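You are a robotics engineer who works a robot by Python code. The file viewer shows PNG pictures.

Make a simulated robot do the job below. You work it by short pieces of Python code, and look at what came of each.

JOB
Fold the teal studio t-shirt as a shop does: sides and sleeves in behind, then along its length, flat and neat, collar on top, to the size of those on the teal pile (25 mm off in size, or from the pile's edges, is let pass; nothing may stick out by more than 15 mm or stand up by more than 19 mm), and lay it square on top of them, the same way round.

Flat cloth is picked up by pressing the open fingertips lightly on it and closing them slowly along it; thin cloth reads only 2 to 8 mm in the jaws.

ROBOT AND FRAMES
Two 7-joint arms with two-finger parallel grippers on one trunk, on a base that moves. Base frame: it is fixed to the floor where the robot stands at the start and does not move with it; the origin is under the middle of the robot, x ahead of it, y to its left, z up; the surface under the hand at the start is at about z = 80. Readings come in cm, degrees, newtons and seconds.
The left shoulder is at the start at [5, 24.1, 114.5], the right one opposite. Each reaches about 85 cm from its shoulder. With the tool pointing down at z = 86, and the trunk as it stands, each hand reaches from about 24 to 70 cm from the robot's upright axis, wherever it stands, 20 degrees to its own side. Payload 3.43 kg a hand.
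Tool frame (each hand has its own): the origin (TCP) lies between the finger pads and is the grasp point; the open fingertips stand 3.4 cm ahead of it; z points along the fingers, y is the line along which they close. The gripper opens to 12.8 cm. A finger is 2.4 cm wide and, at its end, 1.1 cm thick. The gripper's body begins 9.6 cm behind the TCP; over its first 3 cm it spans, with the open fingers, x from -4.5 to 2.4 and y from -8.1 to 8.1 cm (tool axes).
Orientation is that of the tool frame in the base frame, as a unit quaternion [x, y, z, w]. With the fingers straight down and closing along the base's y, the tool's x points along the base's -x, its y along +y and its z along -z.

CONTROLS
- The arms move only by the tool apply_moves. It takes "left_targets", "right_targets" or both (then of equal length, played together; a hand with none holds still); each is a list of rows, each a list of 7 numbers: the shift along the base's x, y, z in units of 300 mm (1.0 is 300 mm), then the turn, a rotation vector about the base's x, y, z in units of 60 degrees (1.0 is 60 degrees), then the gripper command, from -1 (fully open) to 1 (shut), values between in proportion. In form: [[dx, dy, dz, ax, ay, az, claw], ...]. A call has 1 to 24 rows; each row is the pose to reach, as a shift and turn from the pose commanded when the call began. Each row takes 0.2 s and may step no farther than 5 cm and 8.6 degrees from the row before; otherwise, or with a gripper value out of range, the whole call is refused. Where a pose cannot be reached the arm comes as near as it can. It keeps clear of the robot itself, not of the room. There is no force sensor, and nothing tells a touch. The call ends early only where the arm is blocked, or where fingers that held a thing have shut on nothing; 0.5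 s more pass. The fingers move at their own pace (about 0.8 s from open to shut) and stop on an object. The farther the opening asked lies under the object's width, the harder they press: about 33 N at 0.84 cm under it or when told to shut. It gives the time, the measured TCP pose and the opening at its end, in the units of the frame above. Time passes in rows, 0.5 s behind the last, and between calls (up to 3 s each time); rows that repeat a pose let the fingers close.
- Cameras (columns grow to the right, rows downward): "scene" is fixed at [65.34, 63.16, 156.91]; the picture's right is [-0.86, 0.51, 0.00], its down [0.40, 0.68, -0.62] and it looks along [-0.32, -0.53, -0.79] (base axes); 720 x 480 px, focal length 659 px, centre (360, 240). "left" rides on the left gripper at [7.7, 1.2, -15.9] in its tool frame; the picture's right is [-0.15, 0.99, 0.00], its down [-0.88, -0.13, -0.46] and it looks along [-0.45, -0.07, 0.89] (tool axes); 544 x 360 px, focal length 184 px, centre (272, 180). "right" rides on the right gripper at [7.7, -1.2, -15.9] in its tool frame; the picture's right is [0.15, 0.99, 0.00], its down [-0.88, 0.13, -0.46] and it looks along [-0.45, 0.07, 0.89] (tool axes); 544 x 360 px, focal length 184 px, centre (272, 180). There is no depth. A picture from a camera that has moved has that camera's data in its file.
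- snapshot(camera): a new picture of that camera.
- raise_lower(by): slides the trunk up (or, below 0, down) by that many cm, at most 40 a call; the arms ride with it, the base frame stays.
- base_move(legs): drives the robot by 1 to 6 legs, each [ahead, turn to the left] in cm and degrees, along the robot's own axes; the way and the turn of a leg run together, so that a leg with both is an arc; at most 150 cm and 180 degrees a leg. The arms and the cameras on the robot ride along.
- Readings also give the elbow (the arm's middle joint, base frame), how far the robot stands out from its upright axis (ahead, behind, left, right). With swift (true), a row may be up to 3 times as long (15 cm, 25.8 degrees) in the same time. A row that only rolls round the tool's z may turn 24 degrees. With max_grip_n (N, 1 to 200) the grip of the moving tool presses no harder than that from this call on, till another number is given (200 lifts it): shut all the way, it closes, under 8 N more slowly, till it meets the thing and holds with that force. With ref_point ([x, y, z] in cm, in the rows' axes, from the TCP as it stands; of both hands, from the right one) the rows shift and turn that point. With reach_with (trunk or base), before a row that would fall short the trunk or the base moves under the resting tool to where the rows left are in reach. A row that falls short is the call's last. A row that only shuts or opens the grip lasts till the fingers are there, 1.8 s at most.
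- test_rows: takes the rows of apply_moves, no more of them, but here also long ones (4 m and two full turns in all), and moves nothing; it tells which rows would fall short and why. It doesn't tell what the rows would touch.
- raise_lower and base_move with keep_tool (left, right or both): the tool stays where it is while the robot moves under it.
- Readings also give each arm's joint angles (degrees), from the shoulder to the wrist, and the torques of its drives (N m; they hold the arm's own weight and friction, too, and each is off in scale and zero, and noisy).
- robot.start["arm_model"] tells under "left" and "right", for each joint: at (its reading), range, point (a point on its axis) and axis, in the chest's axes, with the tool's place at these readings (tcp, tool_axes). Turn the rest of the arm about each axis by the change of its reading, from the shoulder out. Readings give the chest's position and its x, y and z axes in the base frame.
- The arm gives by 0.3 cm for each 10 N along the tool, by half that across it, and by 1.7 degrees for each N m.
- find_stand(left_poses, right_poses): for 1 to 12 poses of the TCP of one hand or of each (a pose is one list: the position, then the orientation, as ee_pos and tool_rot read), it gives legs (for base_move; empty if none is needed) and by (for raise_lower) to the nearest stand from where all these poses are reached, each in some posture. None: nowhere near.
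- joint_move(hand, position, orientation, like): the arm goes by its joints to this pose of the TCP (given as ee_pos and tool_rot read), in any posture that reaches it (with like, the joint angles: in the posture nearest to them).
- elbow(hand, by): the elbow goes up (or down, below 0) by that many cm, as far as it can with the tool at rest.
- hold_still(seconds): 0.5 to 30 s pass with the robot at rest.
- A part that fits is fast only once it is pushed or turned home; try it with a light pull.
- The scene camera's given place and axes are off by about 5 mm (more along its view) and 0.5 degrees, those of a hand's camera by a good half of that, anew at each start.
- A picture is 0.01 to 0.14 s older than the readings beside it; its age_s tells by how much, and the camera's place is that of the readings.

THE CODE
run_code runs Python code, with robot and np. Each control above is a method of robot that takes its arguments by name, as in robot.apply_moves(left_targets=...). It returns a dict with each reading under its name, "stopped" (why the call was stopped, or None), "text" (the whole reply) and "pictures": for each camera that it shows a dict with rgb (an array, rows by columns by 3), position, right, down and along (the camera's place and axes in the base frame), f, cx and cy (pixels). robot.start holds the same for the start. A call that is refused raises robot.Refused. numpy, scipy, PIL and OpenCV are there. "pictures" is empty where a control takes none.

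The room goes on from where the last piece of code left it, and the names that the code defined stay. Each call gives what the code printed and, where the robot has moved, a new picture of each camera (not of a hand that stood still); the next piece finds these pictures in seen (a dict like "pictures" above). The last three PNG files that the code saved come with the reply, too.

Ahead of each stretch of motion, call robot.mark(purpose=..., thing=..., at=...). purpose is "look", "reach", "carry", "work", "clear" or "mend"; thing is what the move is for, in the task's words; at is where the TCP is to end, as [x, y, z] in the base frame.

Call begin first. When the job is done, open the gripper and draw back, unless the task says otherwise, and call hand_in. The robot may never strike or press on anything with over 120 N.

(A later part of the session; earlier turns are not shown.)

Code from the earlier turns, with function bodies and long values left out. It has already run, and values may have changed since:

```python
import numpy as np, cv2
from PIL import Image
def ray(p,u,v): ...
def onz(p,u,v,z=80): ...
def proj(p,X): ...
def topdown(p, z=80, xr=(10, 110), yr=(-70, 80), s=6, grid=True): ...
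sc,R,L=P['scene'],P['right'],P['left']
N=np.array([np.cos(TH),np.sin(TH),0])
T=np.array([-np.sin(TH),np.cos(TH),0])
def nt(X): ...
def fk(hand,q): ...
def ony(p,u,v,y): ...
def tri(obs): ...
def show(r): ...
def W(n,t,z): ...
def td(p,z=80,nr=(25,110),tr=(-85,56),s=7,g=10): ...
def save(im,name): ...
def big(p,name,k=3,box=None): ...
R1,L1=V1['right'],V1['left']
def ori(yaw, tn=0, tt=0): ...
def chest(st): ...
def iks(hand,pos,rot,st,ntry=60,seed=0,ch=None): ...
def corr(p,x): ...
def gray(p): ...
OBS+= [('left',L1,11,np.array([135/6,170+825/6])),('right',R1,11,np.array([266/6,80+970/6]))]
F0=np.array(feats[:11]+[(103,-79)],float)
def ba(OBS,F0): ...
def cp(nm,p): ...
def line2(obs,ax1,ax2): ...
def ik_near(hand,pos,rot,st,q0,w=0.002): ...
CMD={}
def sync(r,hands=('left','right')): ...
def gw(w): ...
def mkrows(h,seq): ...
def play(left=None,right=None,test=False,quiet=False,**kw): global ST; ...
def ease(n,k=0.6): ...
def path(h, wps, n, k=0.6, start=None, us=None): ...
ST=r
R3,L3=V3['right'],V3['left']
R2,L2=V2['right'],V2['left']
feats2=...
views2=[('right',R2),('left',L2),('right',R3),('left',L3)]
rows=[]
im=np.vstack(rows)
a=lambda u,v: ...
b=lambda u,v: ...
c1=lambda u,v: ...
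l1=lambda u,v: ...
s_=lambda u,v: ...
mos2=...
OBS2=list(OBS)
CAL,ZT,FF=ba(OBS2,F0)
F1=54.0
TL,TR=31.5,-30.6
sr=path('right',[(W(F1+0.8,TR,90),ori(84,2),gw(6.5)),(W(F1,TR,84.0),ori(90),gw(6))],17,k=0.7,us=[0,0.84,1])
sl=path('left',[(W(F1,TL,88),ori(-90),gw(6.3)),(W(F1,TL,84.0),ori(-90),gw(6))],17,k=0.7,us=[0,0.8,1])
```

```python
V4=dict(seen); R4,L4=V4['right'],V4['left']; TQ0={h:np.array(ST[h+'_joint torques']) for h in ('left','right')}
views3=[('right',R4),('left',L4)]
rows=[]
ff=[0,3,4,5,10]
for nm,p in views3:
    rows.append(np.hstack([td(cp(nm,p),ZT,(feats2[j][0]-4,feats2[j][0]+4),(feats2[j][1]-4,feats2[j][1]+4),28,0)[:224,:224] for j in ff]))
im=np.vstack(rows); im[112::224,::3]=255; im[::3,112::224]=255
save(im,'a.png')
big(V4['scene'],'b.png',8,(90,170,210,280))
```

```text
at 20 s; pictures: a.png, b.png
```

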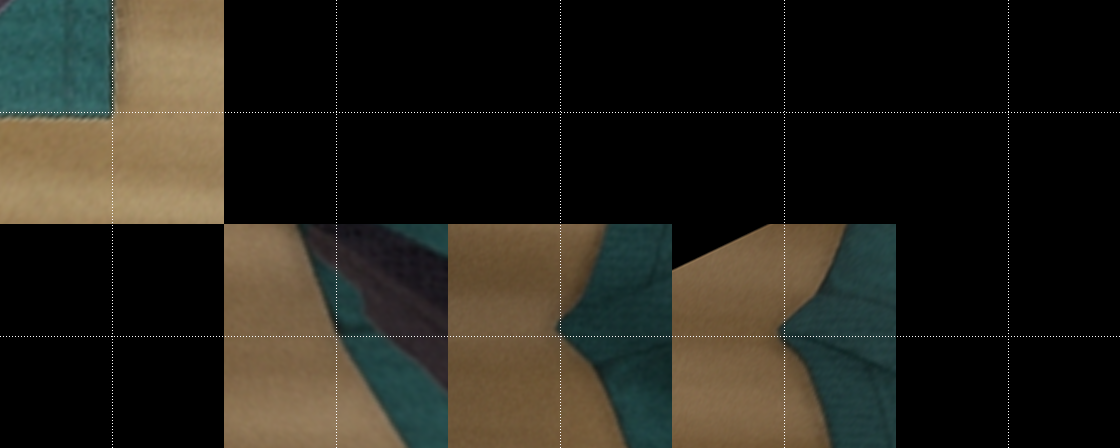

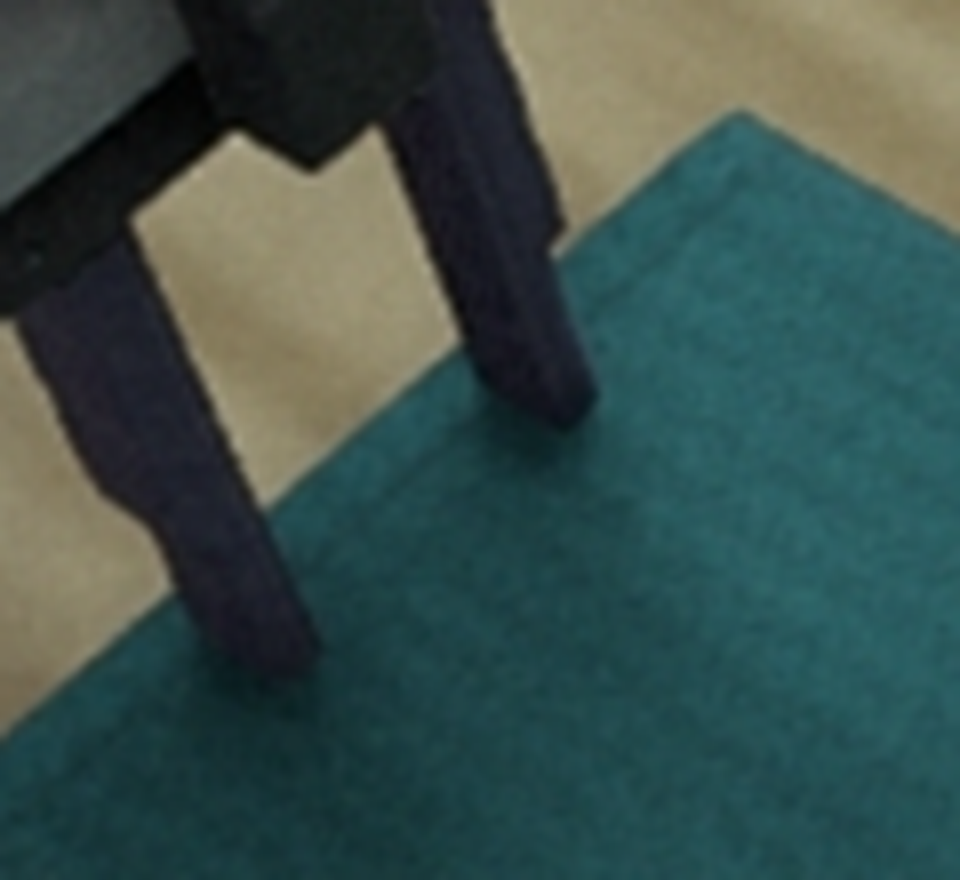

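```python
def force(h,st,t0):
    c,Rc=chest(st); q=np.array(st[h+'_joint angles']); J=np.zeros((3,7)); t=fk(h,q)[1]
    for i in range(7):
        d=q.copy(); d[i]+=0.01; J[:,i]=Rc@(fk(h,d)[1]-t)/100/np.radians(0.01)
    F=np.linalg.lstsq(J.T,np.array(st[h+'_joint torques'])-t0,rcond=None)[0]
    return np.round([F@N,F@T,F[2]],1)
ZP=83.25
r=play(path('left',[(W(F1,TL,ZP),ori(-90),gw(6))],3),path('right',[(W(F1,TR,ZP),ori(90),gw(6))],3))
for h in ('left','right'): print(r[h+'_ee_pos'],r[h+'_joint torques'],force(h,r,TQ0[h]))
```

```text
left err 0.39 0.3
right err 0.42 0.3
stopped None
t 20.4
robot x, y, heading [13.72, -6.14, 24.6]
stands out [51.0, 28.0, 59.0, 50.0]
chest position [13.57, -6.1, 114.56]
left nt [54.  31.5 83.6] w 5.9 elbow [ 26.1  41.7 111.6] q [73.8, 72.4, -83.3, 95.9, 84.2, -81.6, -65.9]
right nt [ 54.  -30.6  83.7] w 5.9 elbow [ 38.7 -55.1 115.6] q [93.9, 42.6, -108.5, 105.2, 88.4, -74.0, -28.0]
[35.85, 51.23, 83.64] [6.21, 1.79, 4.18, -0.08, -0.04, 0.28, -0.01] [ 0.4 -0.7 -7.1]
[61.85, -5.16, 83.67] [12.76, -2.08, 3.25, 0.56, 0.24, 0.43, -0.08] [  2.3   3.2 -13.2]
at 20 s; pictures: scene, left
```

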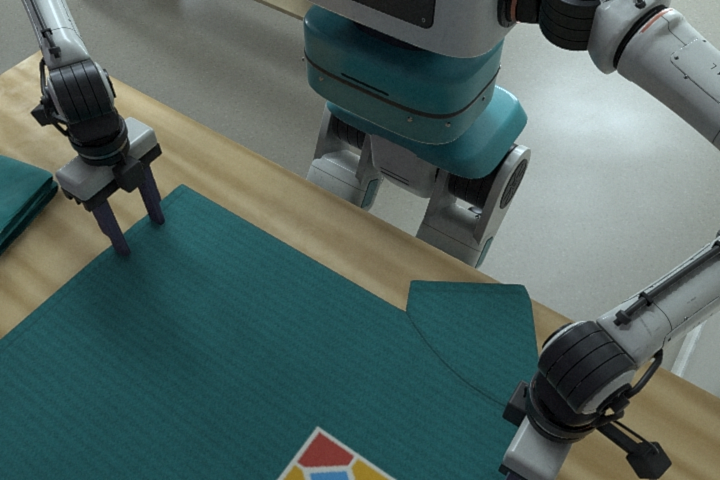

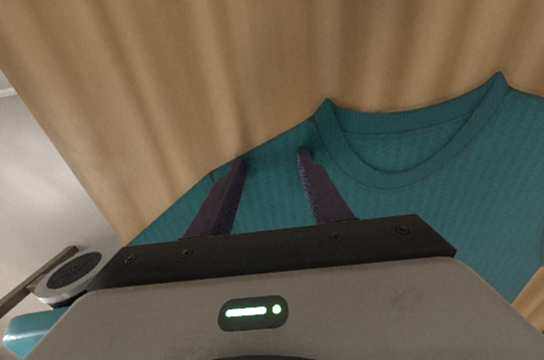

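```python
ZP=83.45
robot.mark(purpose='work',thing='teal studio t-shirt: pinch the near fold line',at=W(F1,TR,83.6).tolist())
ws=[5.4,4.8,4.2,3.6,3.0,2.4,1.8,1.2,0,0,0]
r=play([(W(F1,TL,ZP),ori(-90),gw(w)) for w in ws],[(W(F1,TR,ZP),ori(90),gw(w)) for w in ws])
for h in ('left','right'): print(r[h+'_ee_pos'],force(h,r,TQ0[h]))
```

```text
left err 0.25 0.7
right err 0.26 0.3
stopped None
t 24.9
robot x, y, heading [13.73, -6.14, 24.6]
stands out [51.0, 28.0, 59.0, 50.0]
chest position [13.61, -6.06, 114.53]
left nt [54.  31.4 83.7] w 0.5 elbow [ 25.8  41.8 111.6] q [73.6, 72.8, -82.9, 96.6, 84.1, -81.3, -65.9]
right nt [ 54.  -30.6  83.7] w 0.44 elbow [ 38.7 -55.1 115.5] q [93.8, 42.7, -108.2, 105.4, 88.3, -74.0, -28.0]
[35.81, 51.16, 83.68] [-2.5  0.5 -2.6]
[61.88, -5.09, 83.71] [-1.1 -0.1 -6.9]
at 25 s; pictures: scene, right, left
```

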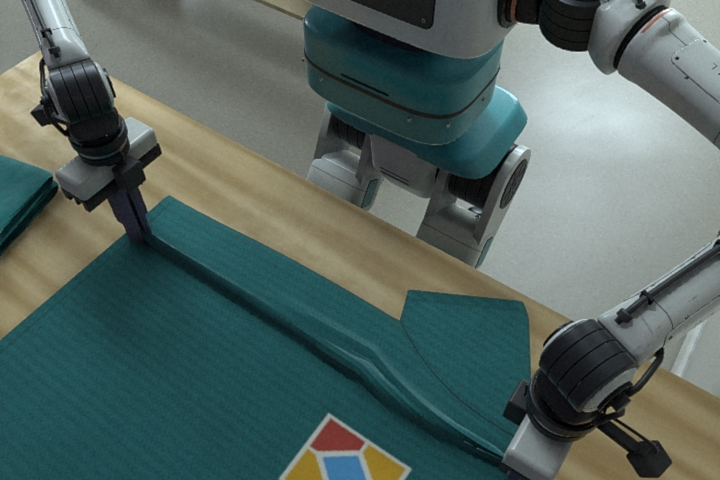

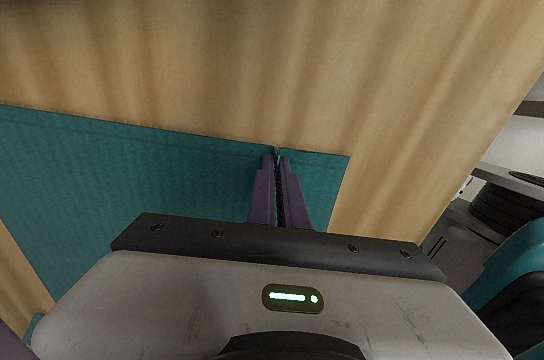

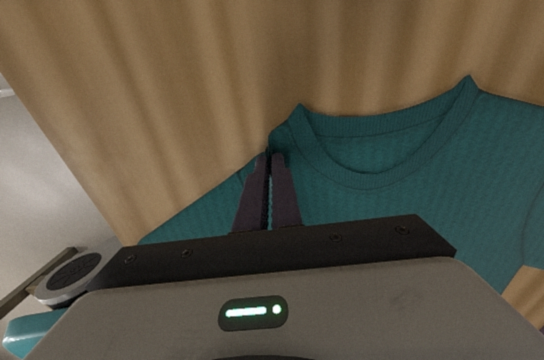

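```python
V5=dict(seen); ZT=80.22
save(td(cp('scene',V5['scene']),ZT,(28,98),(-45,40),12,5),'a.png')
save(np.hstack([td(cp('left',V5['left']),ZT,(35,95),(15,45),14,5),td(cp('right',V5['right']),ZT,(35,95),(-45,-15),14,5)]),'b.png')
big(V5['right'],'c.png',10,(240,125,320,205))
```

```text
at 25 s; pictures: a.png, b.png, c.png
```

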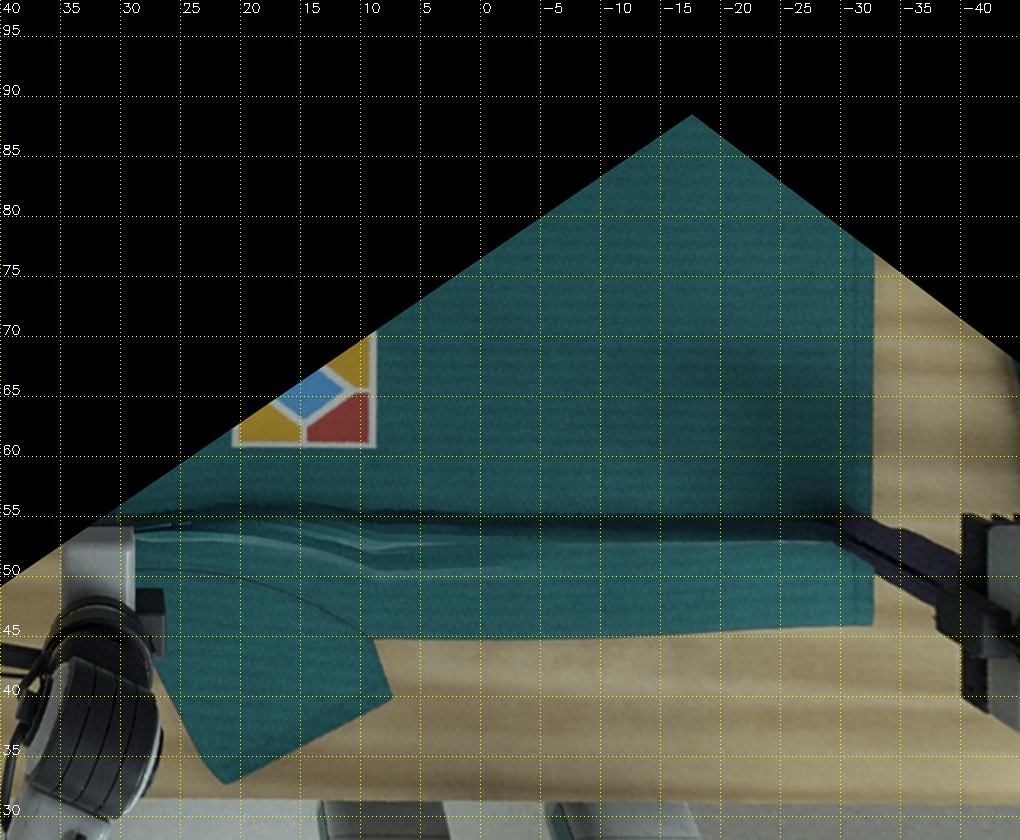

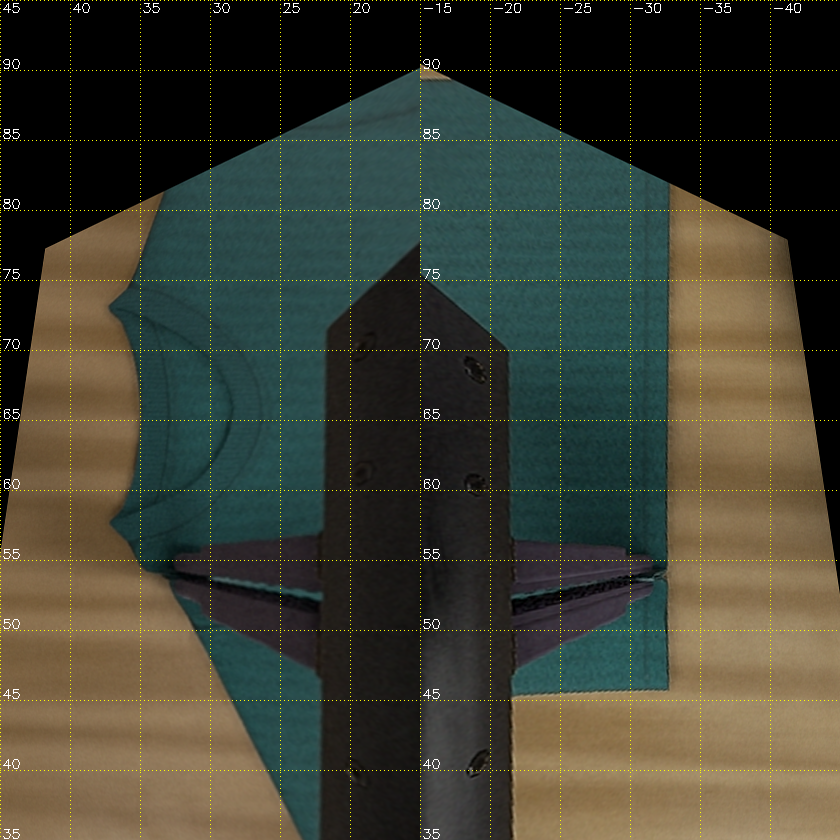

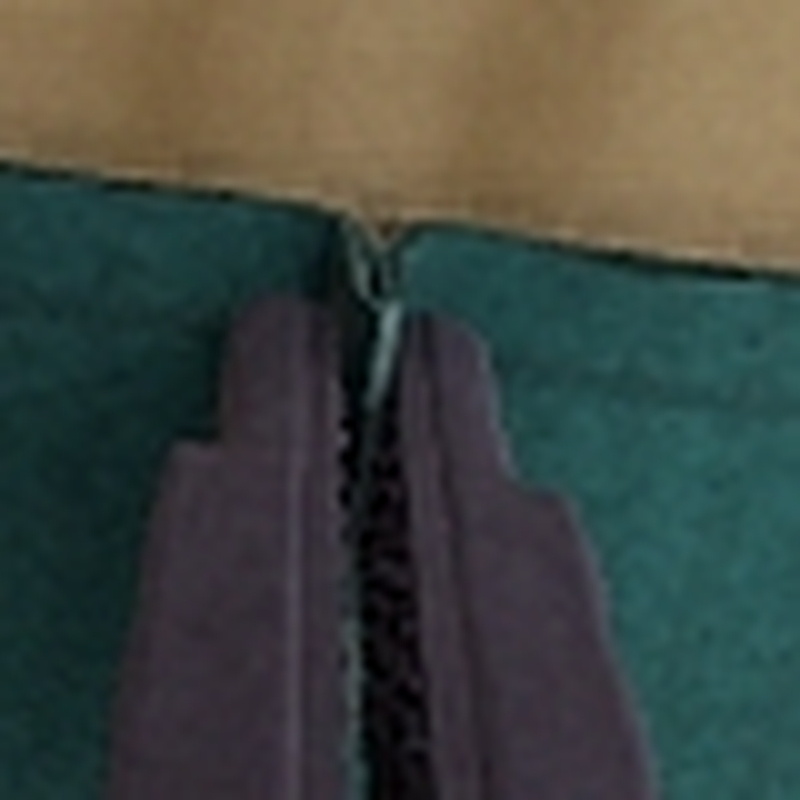

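```python
def tip(n,t,z,rot,g): return (W(n,t,z)-3.4*rot.as_matrix()[:,2],rot,g)
robot.mark(purpose='work',thing='teal studio t-shirt: fold the near side and sleeve in behind',at=W(69,TR,107.5).tolist())
def both(fn): return fn('left',TL,-90,+1),fn('right',TR,90,-1)
sl,sr=both(lambda h,t,y,s: path(h,[tip(55,t+s*0.25,84,ori(y,2),1),tip(61.5,t+s*0.35,95,ori(y,10),1),tip(70,t+s*0.35,104.5,ori(y,20),1)],15,k=0.85))
dl,dr=[tip(42.5,TL,81,ori(-90,20),1)],[tip(42.5,TR,81,ori(90,20),1)]
play(sl+dl,sr+dr,test=True)
if 'every row' in play(sl,sr,test=True):
    r=play(sl,sr)
```

```text
right hand would fall short: row 16 (row 16: joint 4 at its end (1 is at the shoulder); short by 3.5 cm and 0.0 degrees; the last pose is in reach with the trunk moved by 5.0 cm; with reach_with the robot looks for a place from which the rows are in reach)
every row is in reach
left err 0.05 0.4
right err 0.02 0.6
stopped None
t 28.4
robot x, y, heading [13.73, -6.14, 24.6]
stands out [62.0, 28.0, 55.0, 46.0]
chest position [13.66, -6.03, 114.47]
left nt [ 68.9  31.8 107.7] w 0.48 elbow [ 33.7  37.4 117.9] q [98.9, 56.2, -74.1, 71.6, 82.0, -94.1, -75.2]
right nt [ 68.9 -30.9 107.7] w 0.44 elbow [ 39.3 -51.2 124.9] q [113.5, 34.0, -97.8, 81.1, 94.2, -85.0, -43.8]
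at 28 s; pictures: scene, right, left
```

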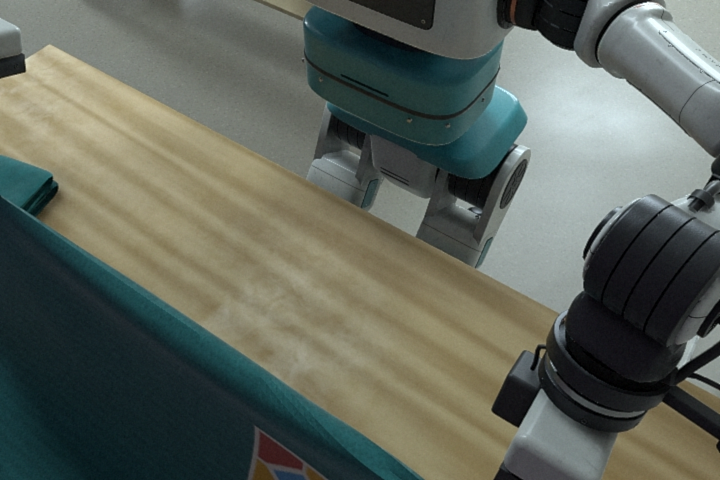

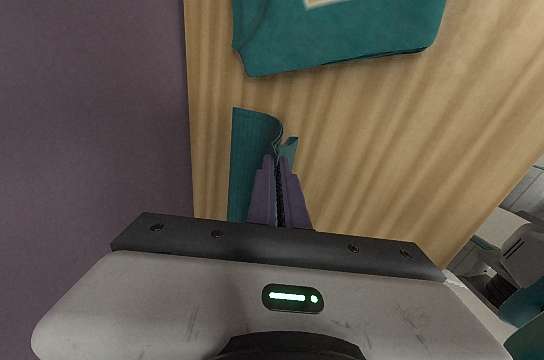

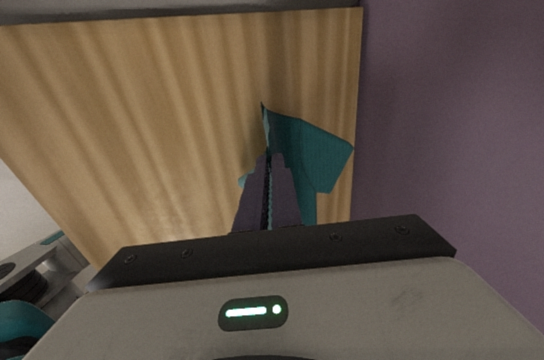

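```python
V6=dict(seen)
big(V6['right'],'a.png',7,(200,85,340,230)); big(V6['left'],'b.png',7,(220,85,370,230))
def lay(nF,tl):
    return both(lambda h,t,y,s: path(h,[tip(62,t+s*0.35,97.5,ori(y,20),1),tip(53,t+s*0.35,87.5,ori(y,(20+tl)/2+3),1),tip(nF+3,t+s*0.3,82.3,ori(y,tl+3),1),tip(nF,t+s*0.2,81.0,ori(y,tl),1)],22,k=0.75))
for nF,tl in ((42.5,5),(43,8),(43.5,10),(44,12)):
    print(nF,tl,end=' '); play(*lay(nF,tl),test=True)
```

```text
42.5 5 every row is in reach
43 8 every row is in reach
43.5 10 every row is in reach
44 12 every row is in reach
at 29 s; pictures: scene, a.png, b.png
```

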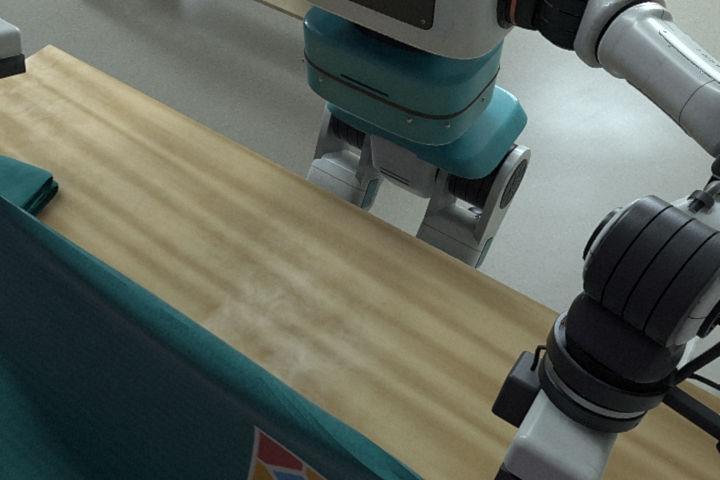

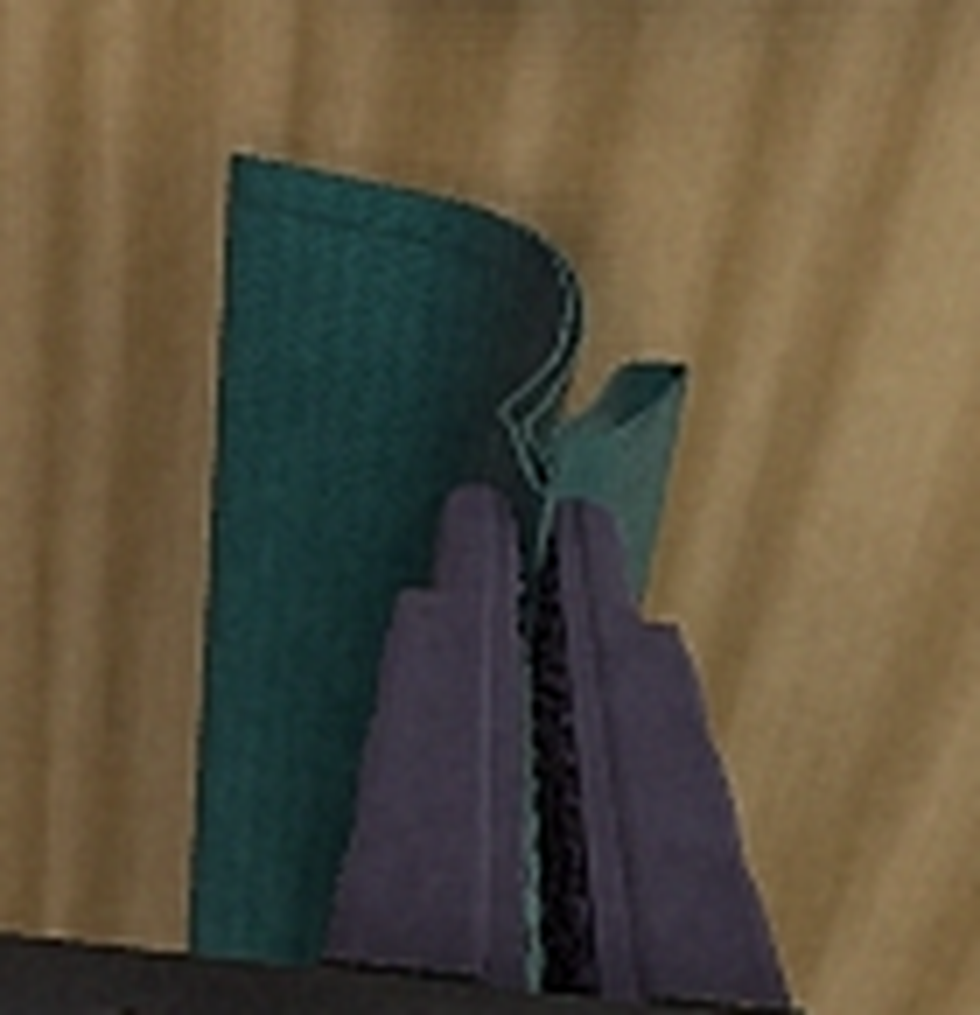

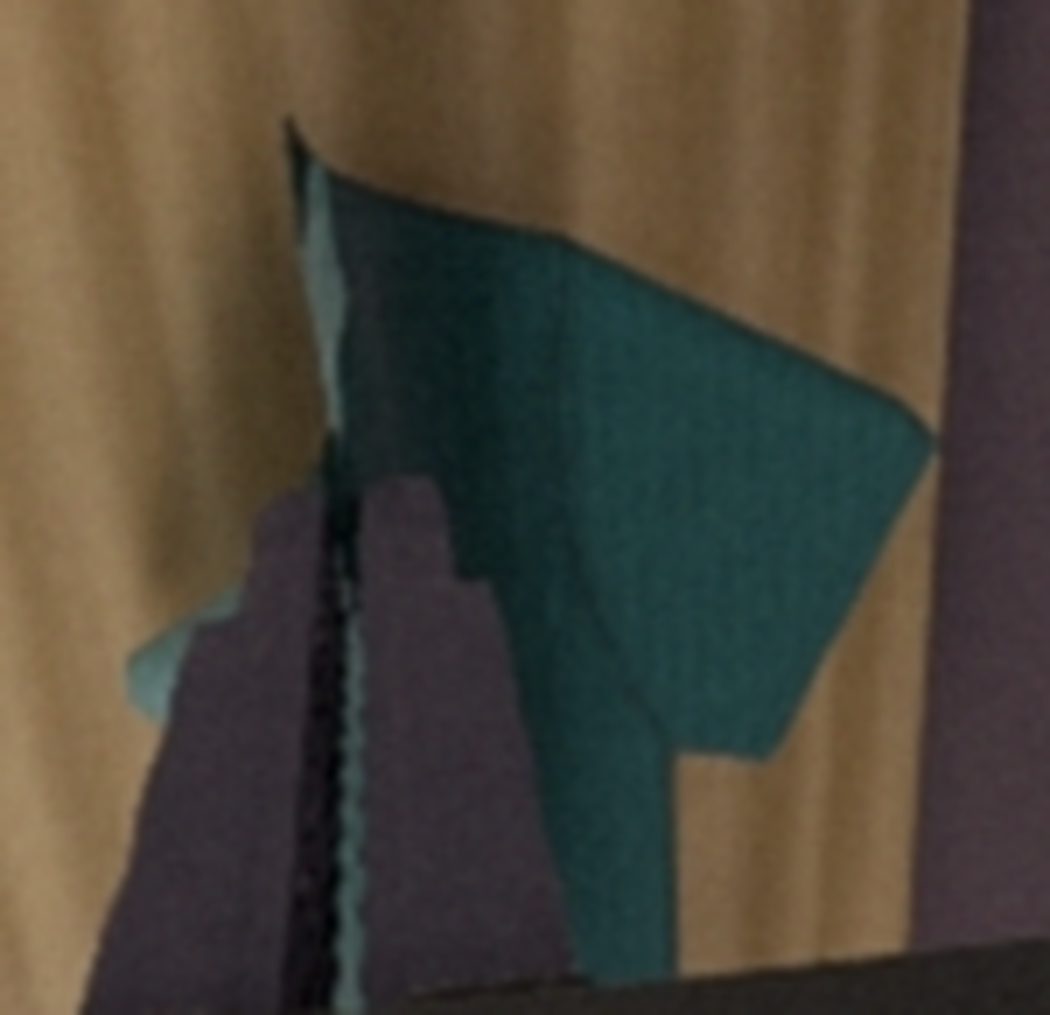

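```python
pl=cp('left',V6['left']); pr=cp('right',V6['right']); ps=cp('scene',V6['scene'])
print(nt(pl['position']))
for z in (80.3,83,86,90,94,98): print(z,nt(onz(pl,220+128/7,85+675/7,z)),nt(onz(pl,220+240/7,85+592/7,z)))
for z in (90,94,97,100): print('hem corner',nt(onz(pr,200+685/7,85+365/7,z)))
print('far sleeve',nt(onz(pl,220+935/7,85+445/7,ZT)),'far hem',nt(onz(pr,200+232/7,85+153/7,ZT)))
for u,v in ((0,197),(100,265),(200,325),(300,390),(420,478)):
    o,d=ray(ps,u,v); print('ridge',[nt(o+d*((n_-o@N)/(d@N))) for n_ in (67,69,70)])
save(td(pr,82.8,(50,98),(-65,-25),16,5),'a.png')
```

```text
[ 64.7  39.5 122.8]
80.3 [68.1 19.4 80.3] [72.7 21.4 80.3]
83 [67.9 20.7 83. ] [72.2 22.5 83. ]
86 [67.7 22.1 86. ] [71.6 23.8 86. ]
90 [67.3 24.  90. ] [70.9 25.5 90. ]
94 [67.  25.9 94. ] [70.1 27.2 94. ]
98 [66.7 27.8 98. ] [69.4 28.9 98. ]
hem corner [ 70.3 -31.3  90. ]
hem corner [ 69.7 -32.1  94. ]
hem corner [ 69.2 -32.8  97. ]
hem corner [ 68.7 -33.5 100. ]
far sleeve [103.5  19.4  80.2] far hem [ 89.4 -32.8  80.2]
ridge [array([ 67. , -33.4,  98.9]), array([ 69. , -26.6, 105. ]), array([ 70. , -23.3, 108.1])]
ridge [array([ 67. , -16.7,  98.4]), array([ 69. , -11.7, 104.6]), array([ 70. ,  -9.2, 107.8])]
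ridge [array([ 67. ,  -1.6, 100.1]), array([ 69. ,   1.8, 106.2]), array([ 70. ,   3.5, 109.2])]
ridge [array([ 67. ,  10.9, 100.4]), array([ 69. ,  13. , 106.4]), array([ 70. ,  14. , 109.4])]
ridge [array([67. , 24. , 98.4]), array([ 69. ,  24.7, 104.6]), array([ 70. ,  25. , 107.7])]
at 29 s; pictures: a.png
```

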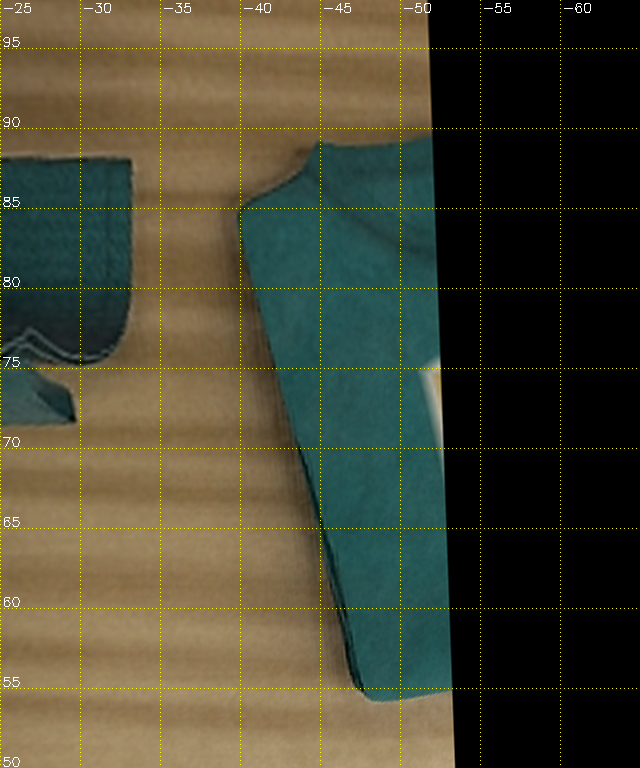

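```python
nF=42.0
robot.mark(purpose='work',thing='teal studio t-shirt: fold the near side and sleeve in behind',at=W(nF,TR,84.4).tolist())
sl,sr=both(lambda h,t,y,s: path(h,[tip(66.5,t+s*0.35,101.8,ori(y,20),1),tip(61,t+s*0.35,97.6,ori(y,19),1),tip(53,t+s*0.35,89,ori(y,16),1),tip(46.5,t+s*0.3,83.4,ori(y,10),1),tip(nF,t+s*0.2,81.0,ori(y,5),1)],22,k=0.7))
if 'every row' in play(sl,sr,test=True): r=play(sl,sr)
```

```text
every row is in reach
left err 0.09 0.4
right err 0.06 0.3
stopped None
t 34.4
robot x, y, heading [13.73, -6.14, 24.6]
stands out [38.0, 28.0, 61.0, 55.0]
chest position [13.66, -6.03, 114.56]
left nt [41.7 31.6 84.4] w 0.48 elbow [ 13.1  43.9 115.5] q [69.4, 97.8, -85.2, 125.2, 80.6, -71.0, -60.4]
right nt [ 41.7 -30.8  84.4] w 0.44 elbow [ 34.4 -59.3 116.1] q [96.7, 53.5, -113.3, 136.8, 74.2, -74.4, -5.2]
at 34 s; pictures: scene, right, left
```

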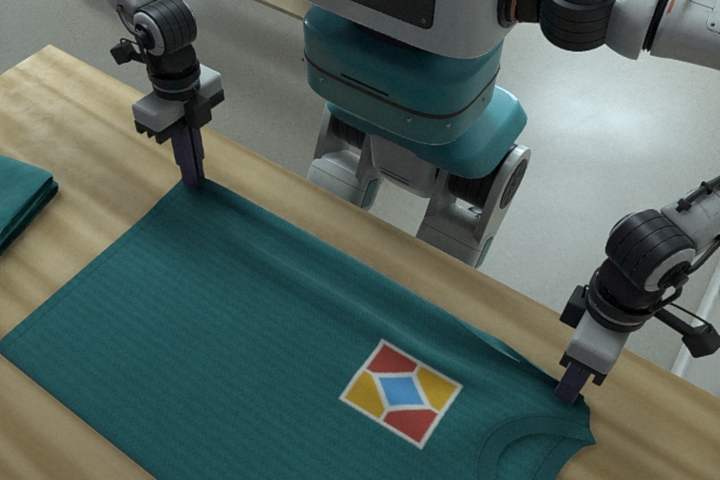

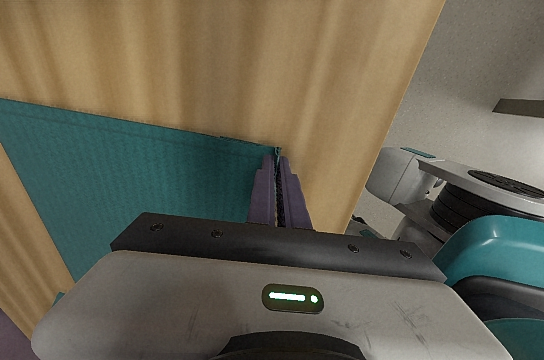

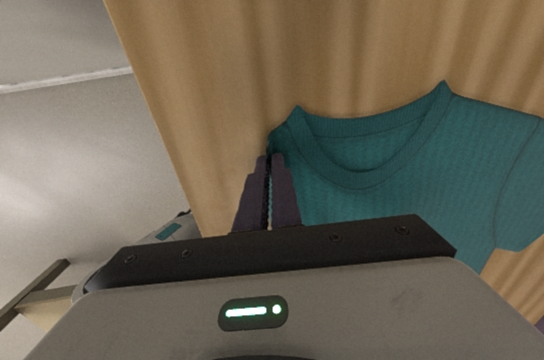

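```python
V7=dict(seen)
big(V7['scene'],'a.png',3,(150,150,620,480))
save(td(cp('scene',V7['scene']),ZT+0.3,(28,90),(-40,42),14,5),'b.png')
big(V7['right'],'c.png',8,(180,110,320,190))
```

```text
at 34 s; pictures: a.png, b.png, c.png
```

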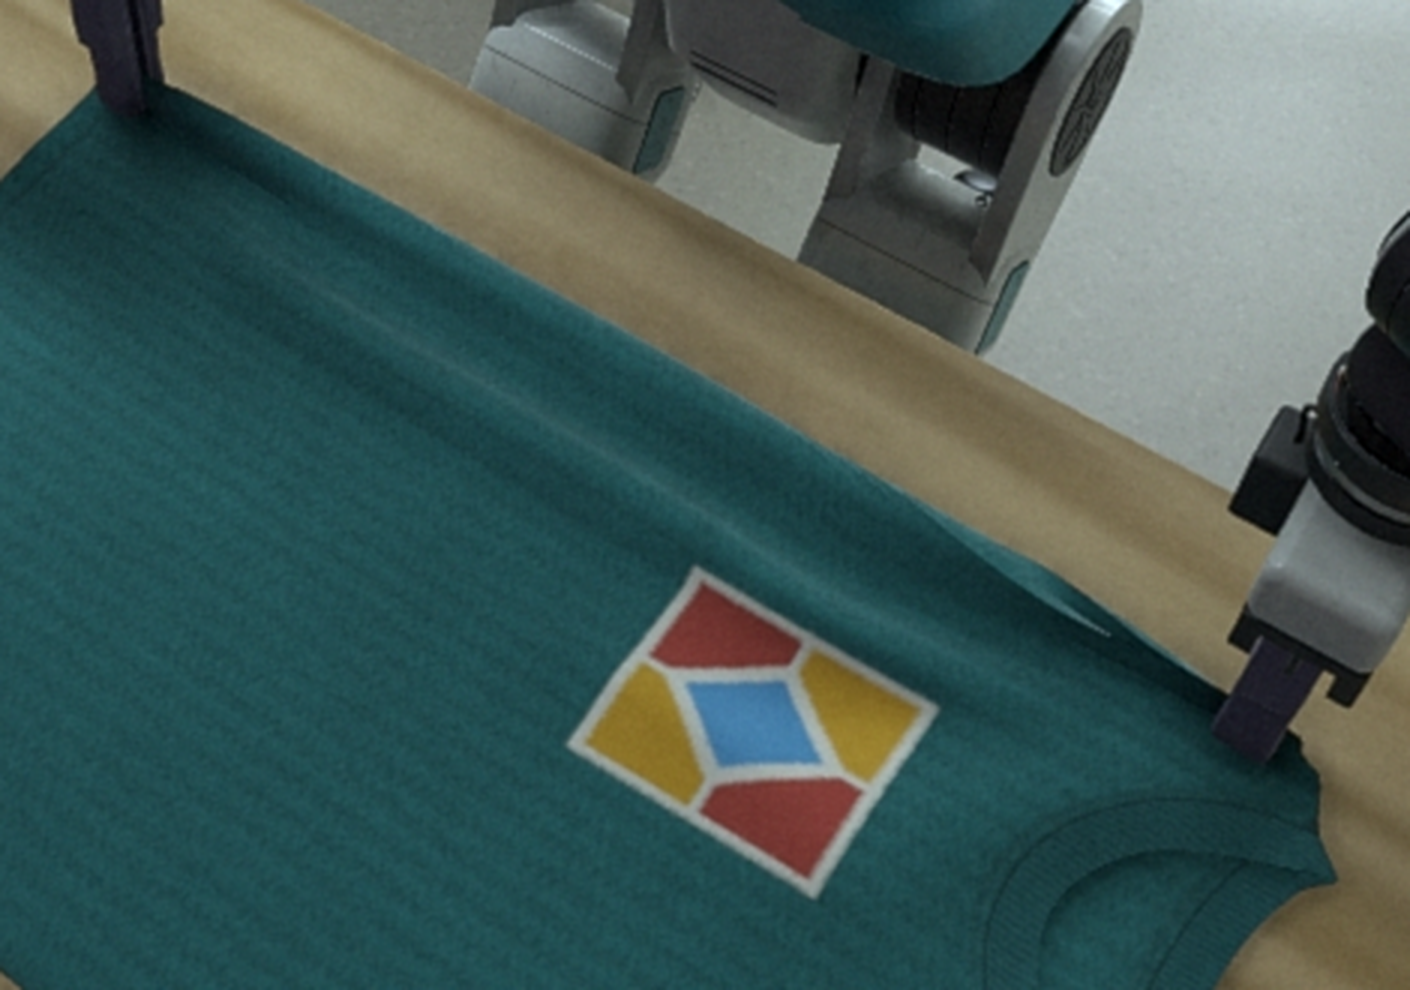

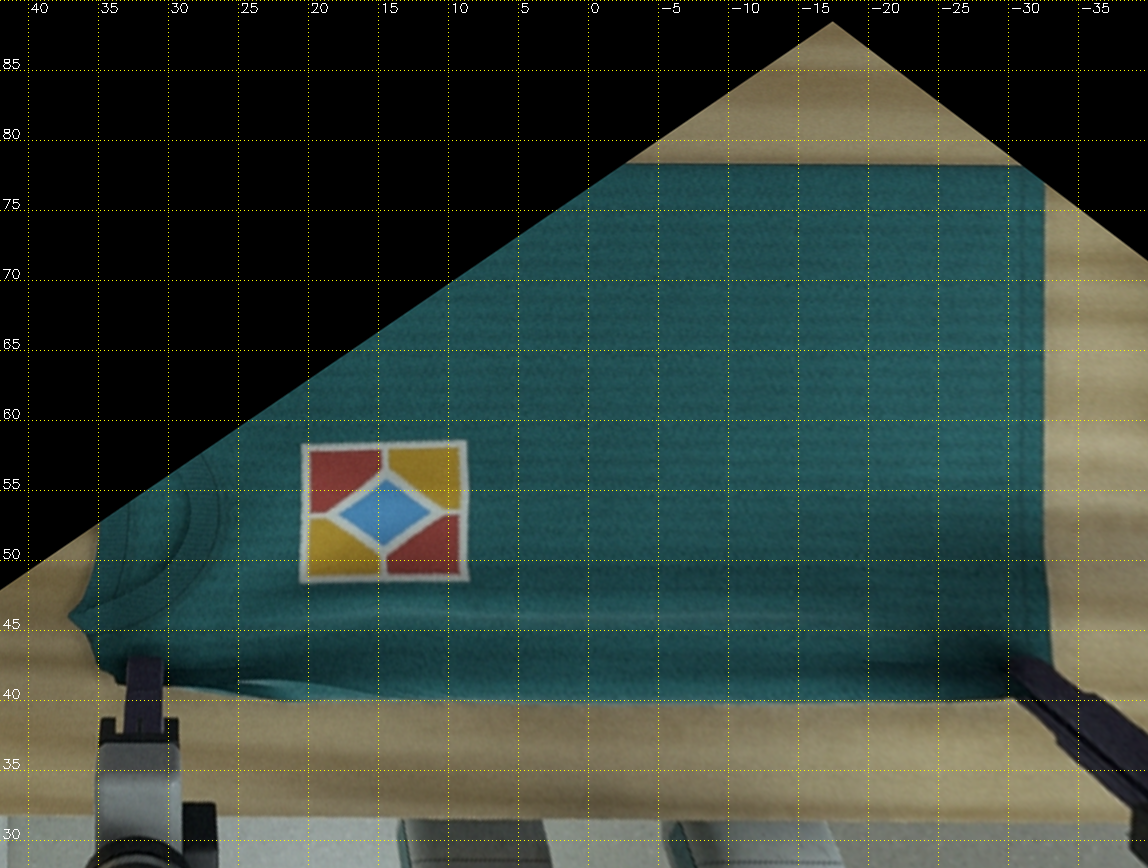

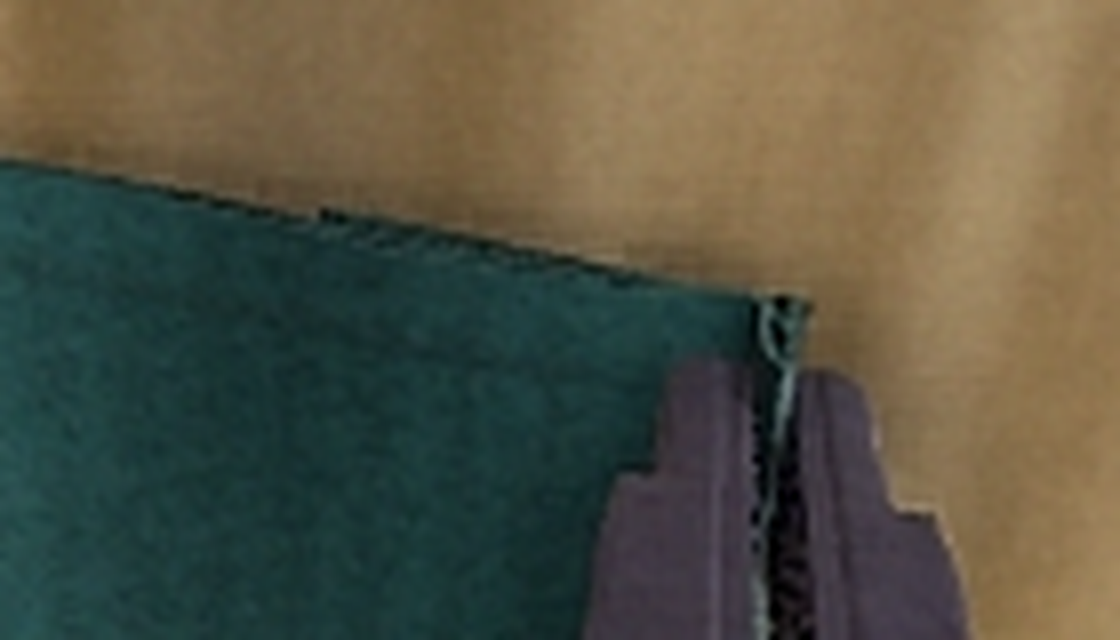

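```python
def shade(im,lo=None,hi=None,sg=1.5):
    g=cv2.GaussianBlur(im[...,1].astype(np.float32),(0,0),sg)
    m=(im[...,1].astype(int)-im[...,0]>15)
    a,b=np.percentile(g[m],[1,99.7]) if lo is None else (lo,hi)
    return np.clip((g-a)/(b-a)*255,0,255).astype(np.uint8)
im=td(cp('scene',V7['scene']),ZT+0.3,(35,82),(-36,40),18,0); sh=shade(im,sg=3)
sh=np.dstack([sh]*3)
for n_ in range(40,82,5): sh[int((82-n_)*18),::6]=(255,255,0); cv2.putText(sh,str(n_),(2,int((82-n_)*18)),0,0.5,(255,255,0),1)
save(sh,'a.png')
print('flap corner at hem',nt(onz(cp('right',V7['right']),180+320/8,110+210/8,ZT)))
save(td(cp('left',V7['left']),ZT+0.3,(35,82),(15,42),18,5),'b.png')
```

```text
flap corner at hem [ 48.6 -32.6  80.2]
at 34 s; pictures: a.png, b.png
```

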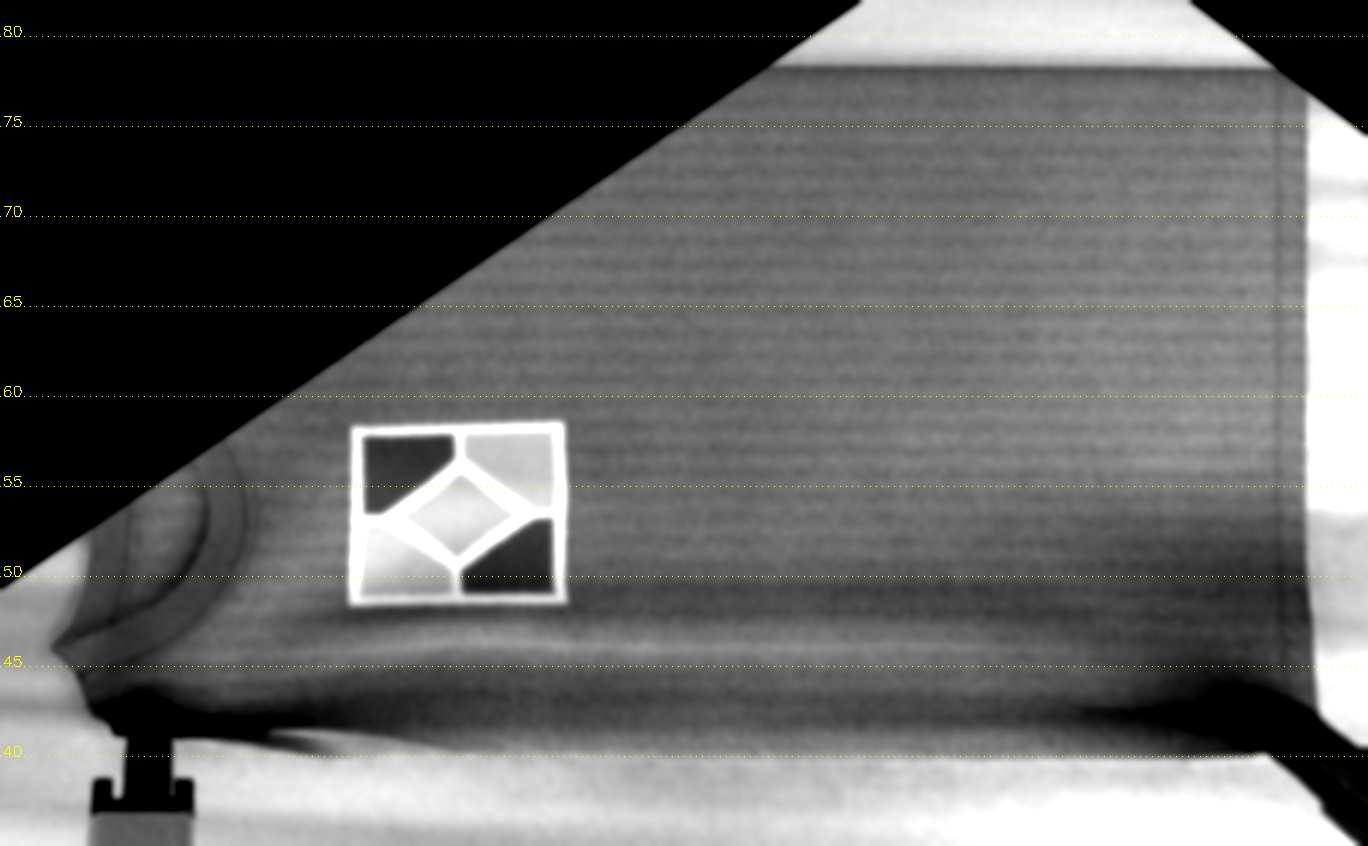

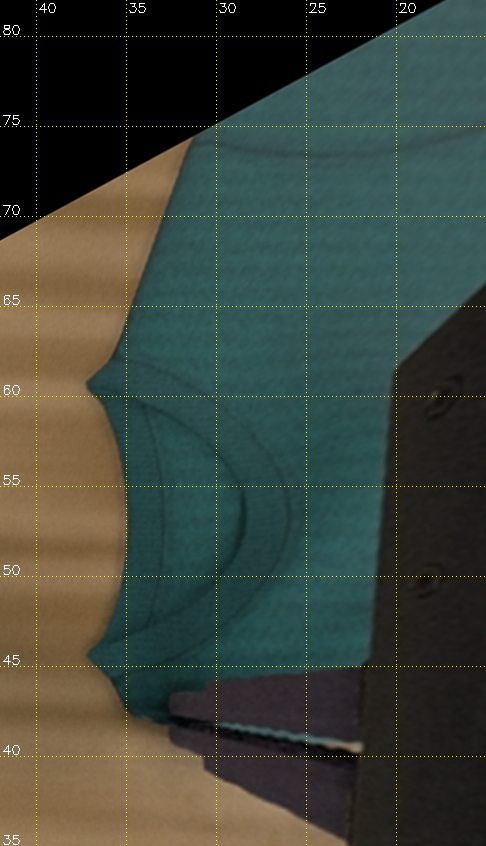

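```python
F2=67.2
robot.mark(purpose='reach',thing='teal studio t-shirt, far fold line at shoulder and hem',at=W(F2,TR,88).tolist())
def go(h,t,y,s):
    p0,r0=CMD[h]
    first=[(p0,r0,gw(3.0))]
    return first+path(h,[tip(42.0,t,84.5,ori(y,4),gw(4.5)),tip(47,t,89,ori(y,2),gw(6)),tip(60,t,89.5,ori(y),gw(6)),tip(F2,t,85.5,ori(y),gw(6))],15,k=0.7,start=(p0,r0,gw(3.0)))
sl,sr=both(go)
if 'every row' in play(sl,sr,test=True): r=play(sl,sr)
V8=dict(seen)
```

```text
every row is in reach
left err 0.05 0.2
right err 0.05 0.1
stopped None
t 43.2
robot x, y, heading [13.73, -6.14, 24.6]
stands out [64.0, 28.0, 53.0, 43.0]
chest position [13.64, -6.04, 114.53]
left nt [67.2 31.5 88.9] w 5.96 elbow [ 37.2  34.5 112.2] q [83.1, 48.1, -80.8, 57.7, 83.9, -90.7, -80.4]
right nt [ 67.2 -30.6  88.9] w 6.04 elbow [ 43.1 -47.9 116.8] q [95.6, 27.0, -104.4, 68.0, 99.2, -81.1, -50.7]
at 43 s; pictures: scene, right, left
```

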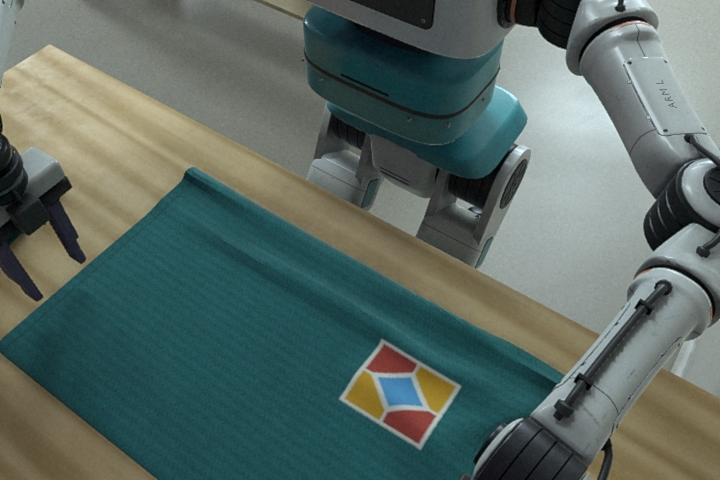

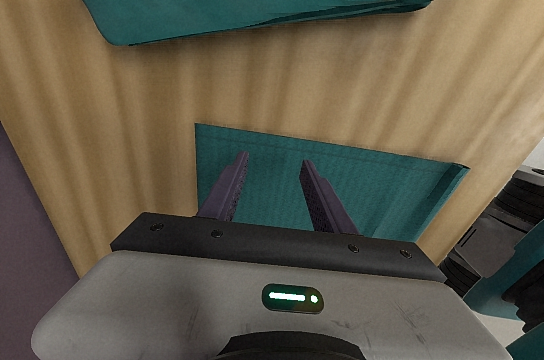

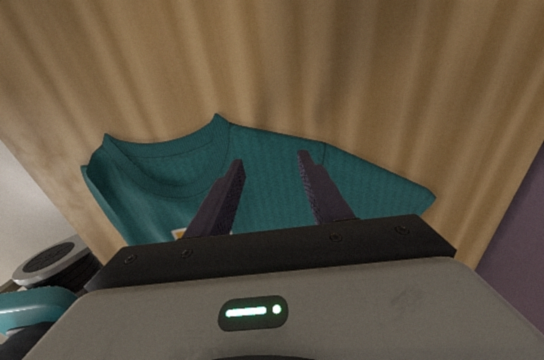

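```python
big(V8['scene'],'a.png',3,(150,150,620,480))
im1=Image.fromarray(V8['right']['rgb'][135:245,390:490]).resize((800,880),Image.LANCZOS)
im2=Image.fromarray(V8['left']['rgb'][120:230,65:165]).resize((800,880),Image.LANCZOS)
save(np.hstack([np.array(im1),np.array(im2)]),'b.png')
save(td(cp('scene',V8['scene']),ZT+0.3,(28,90),(-40,42),14,5),'c.png')
```

```text
at 43 s; pictures: a.png, b.png, c.png
```

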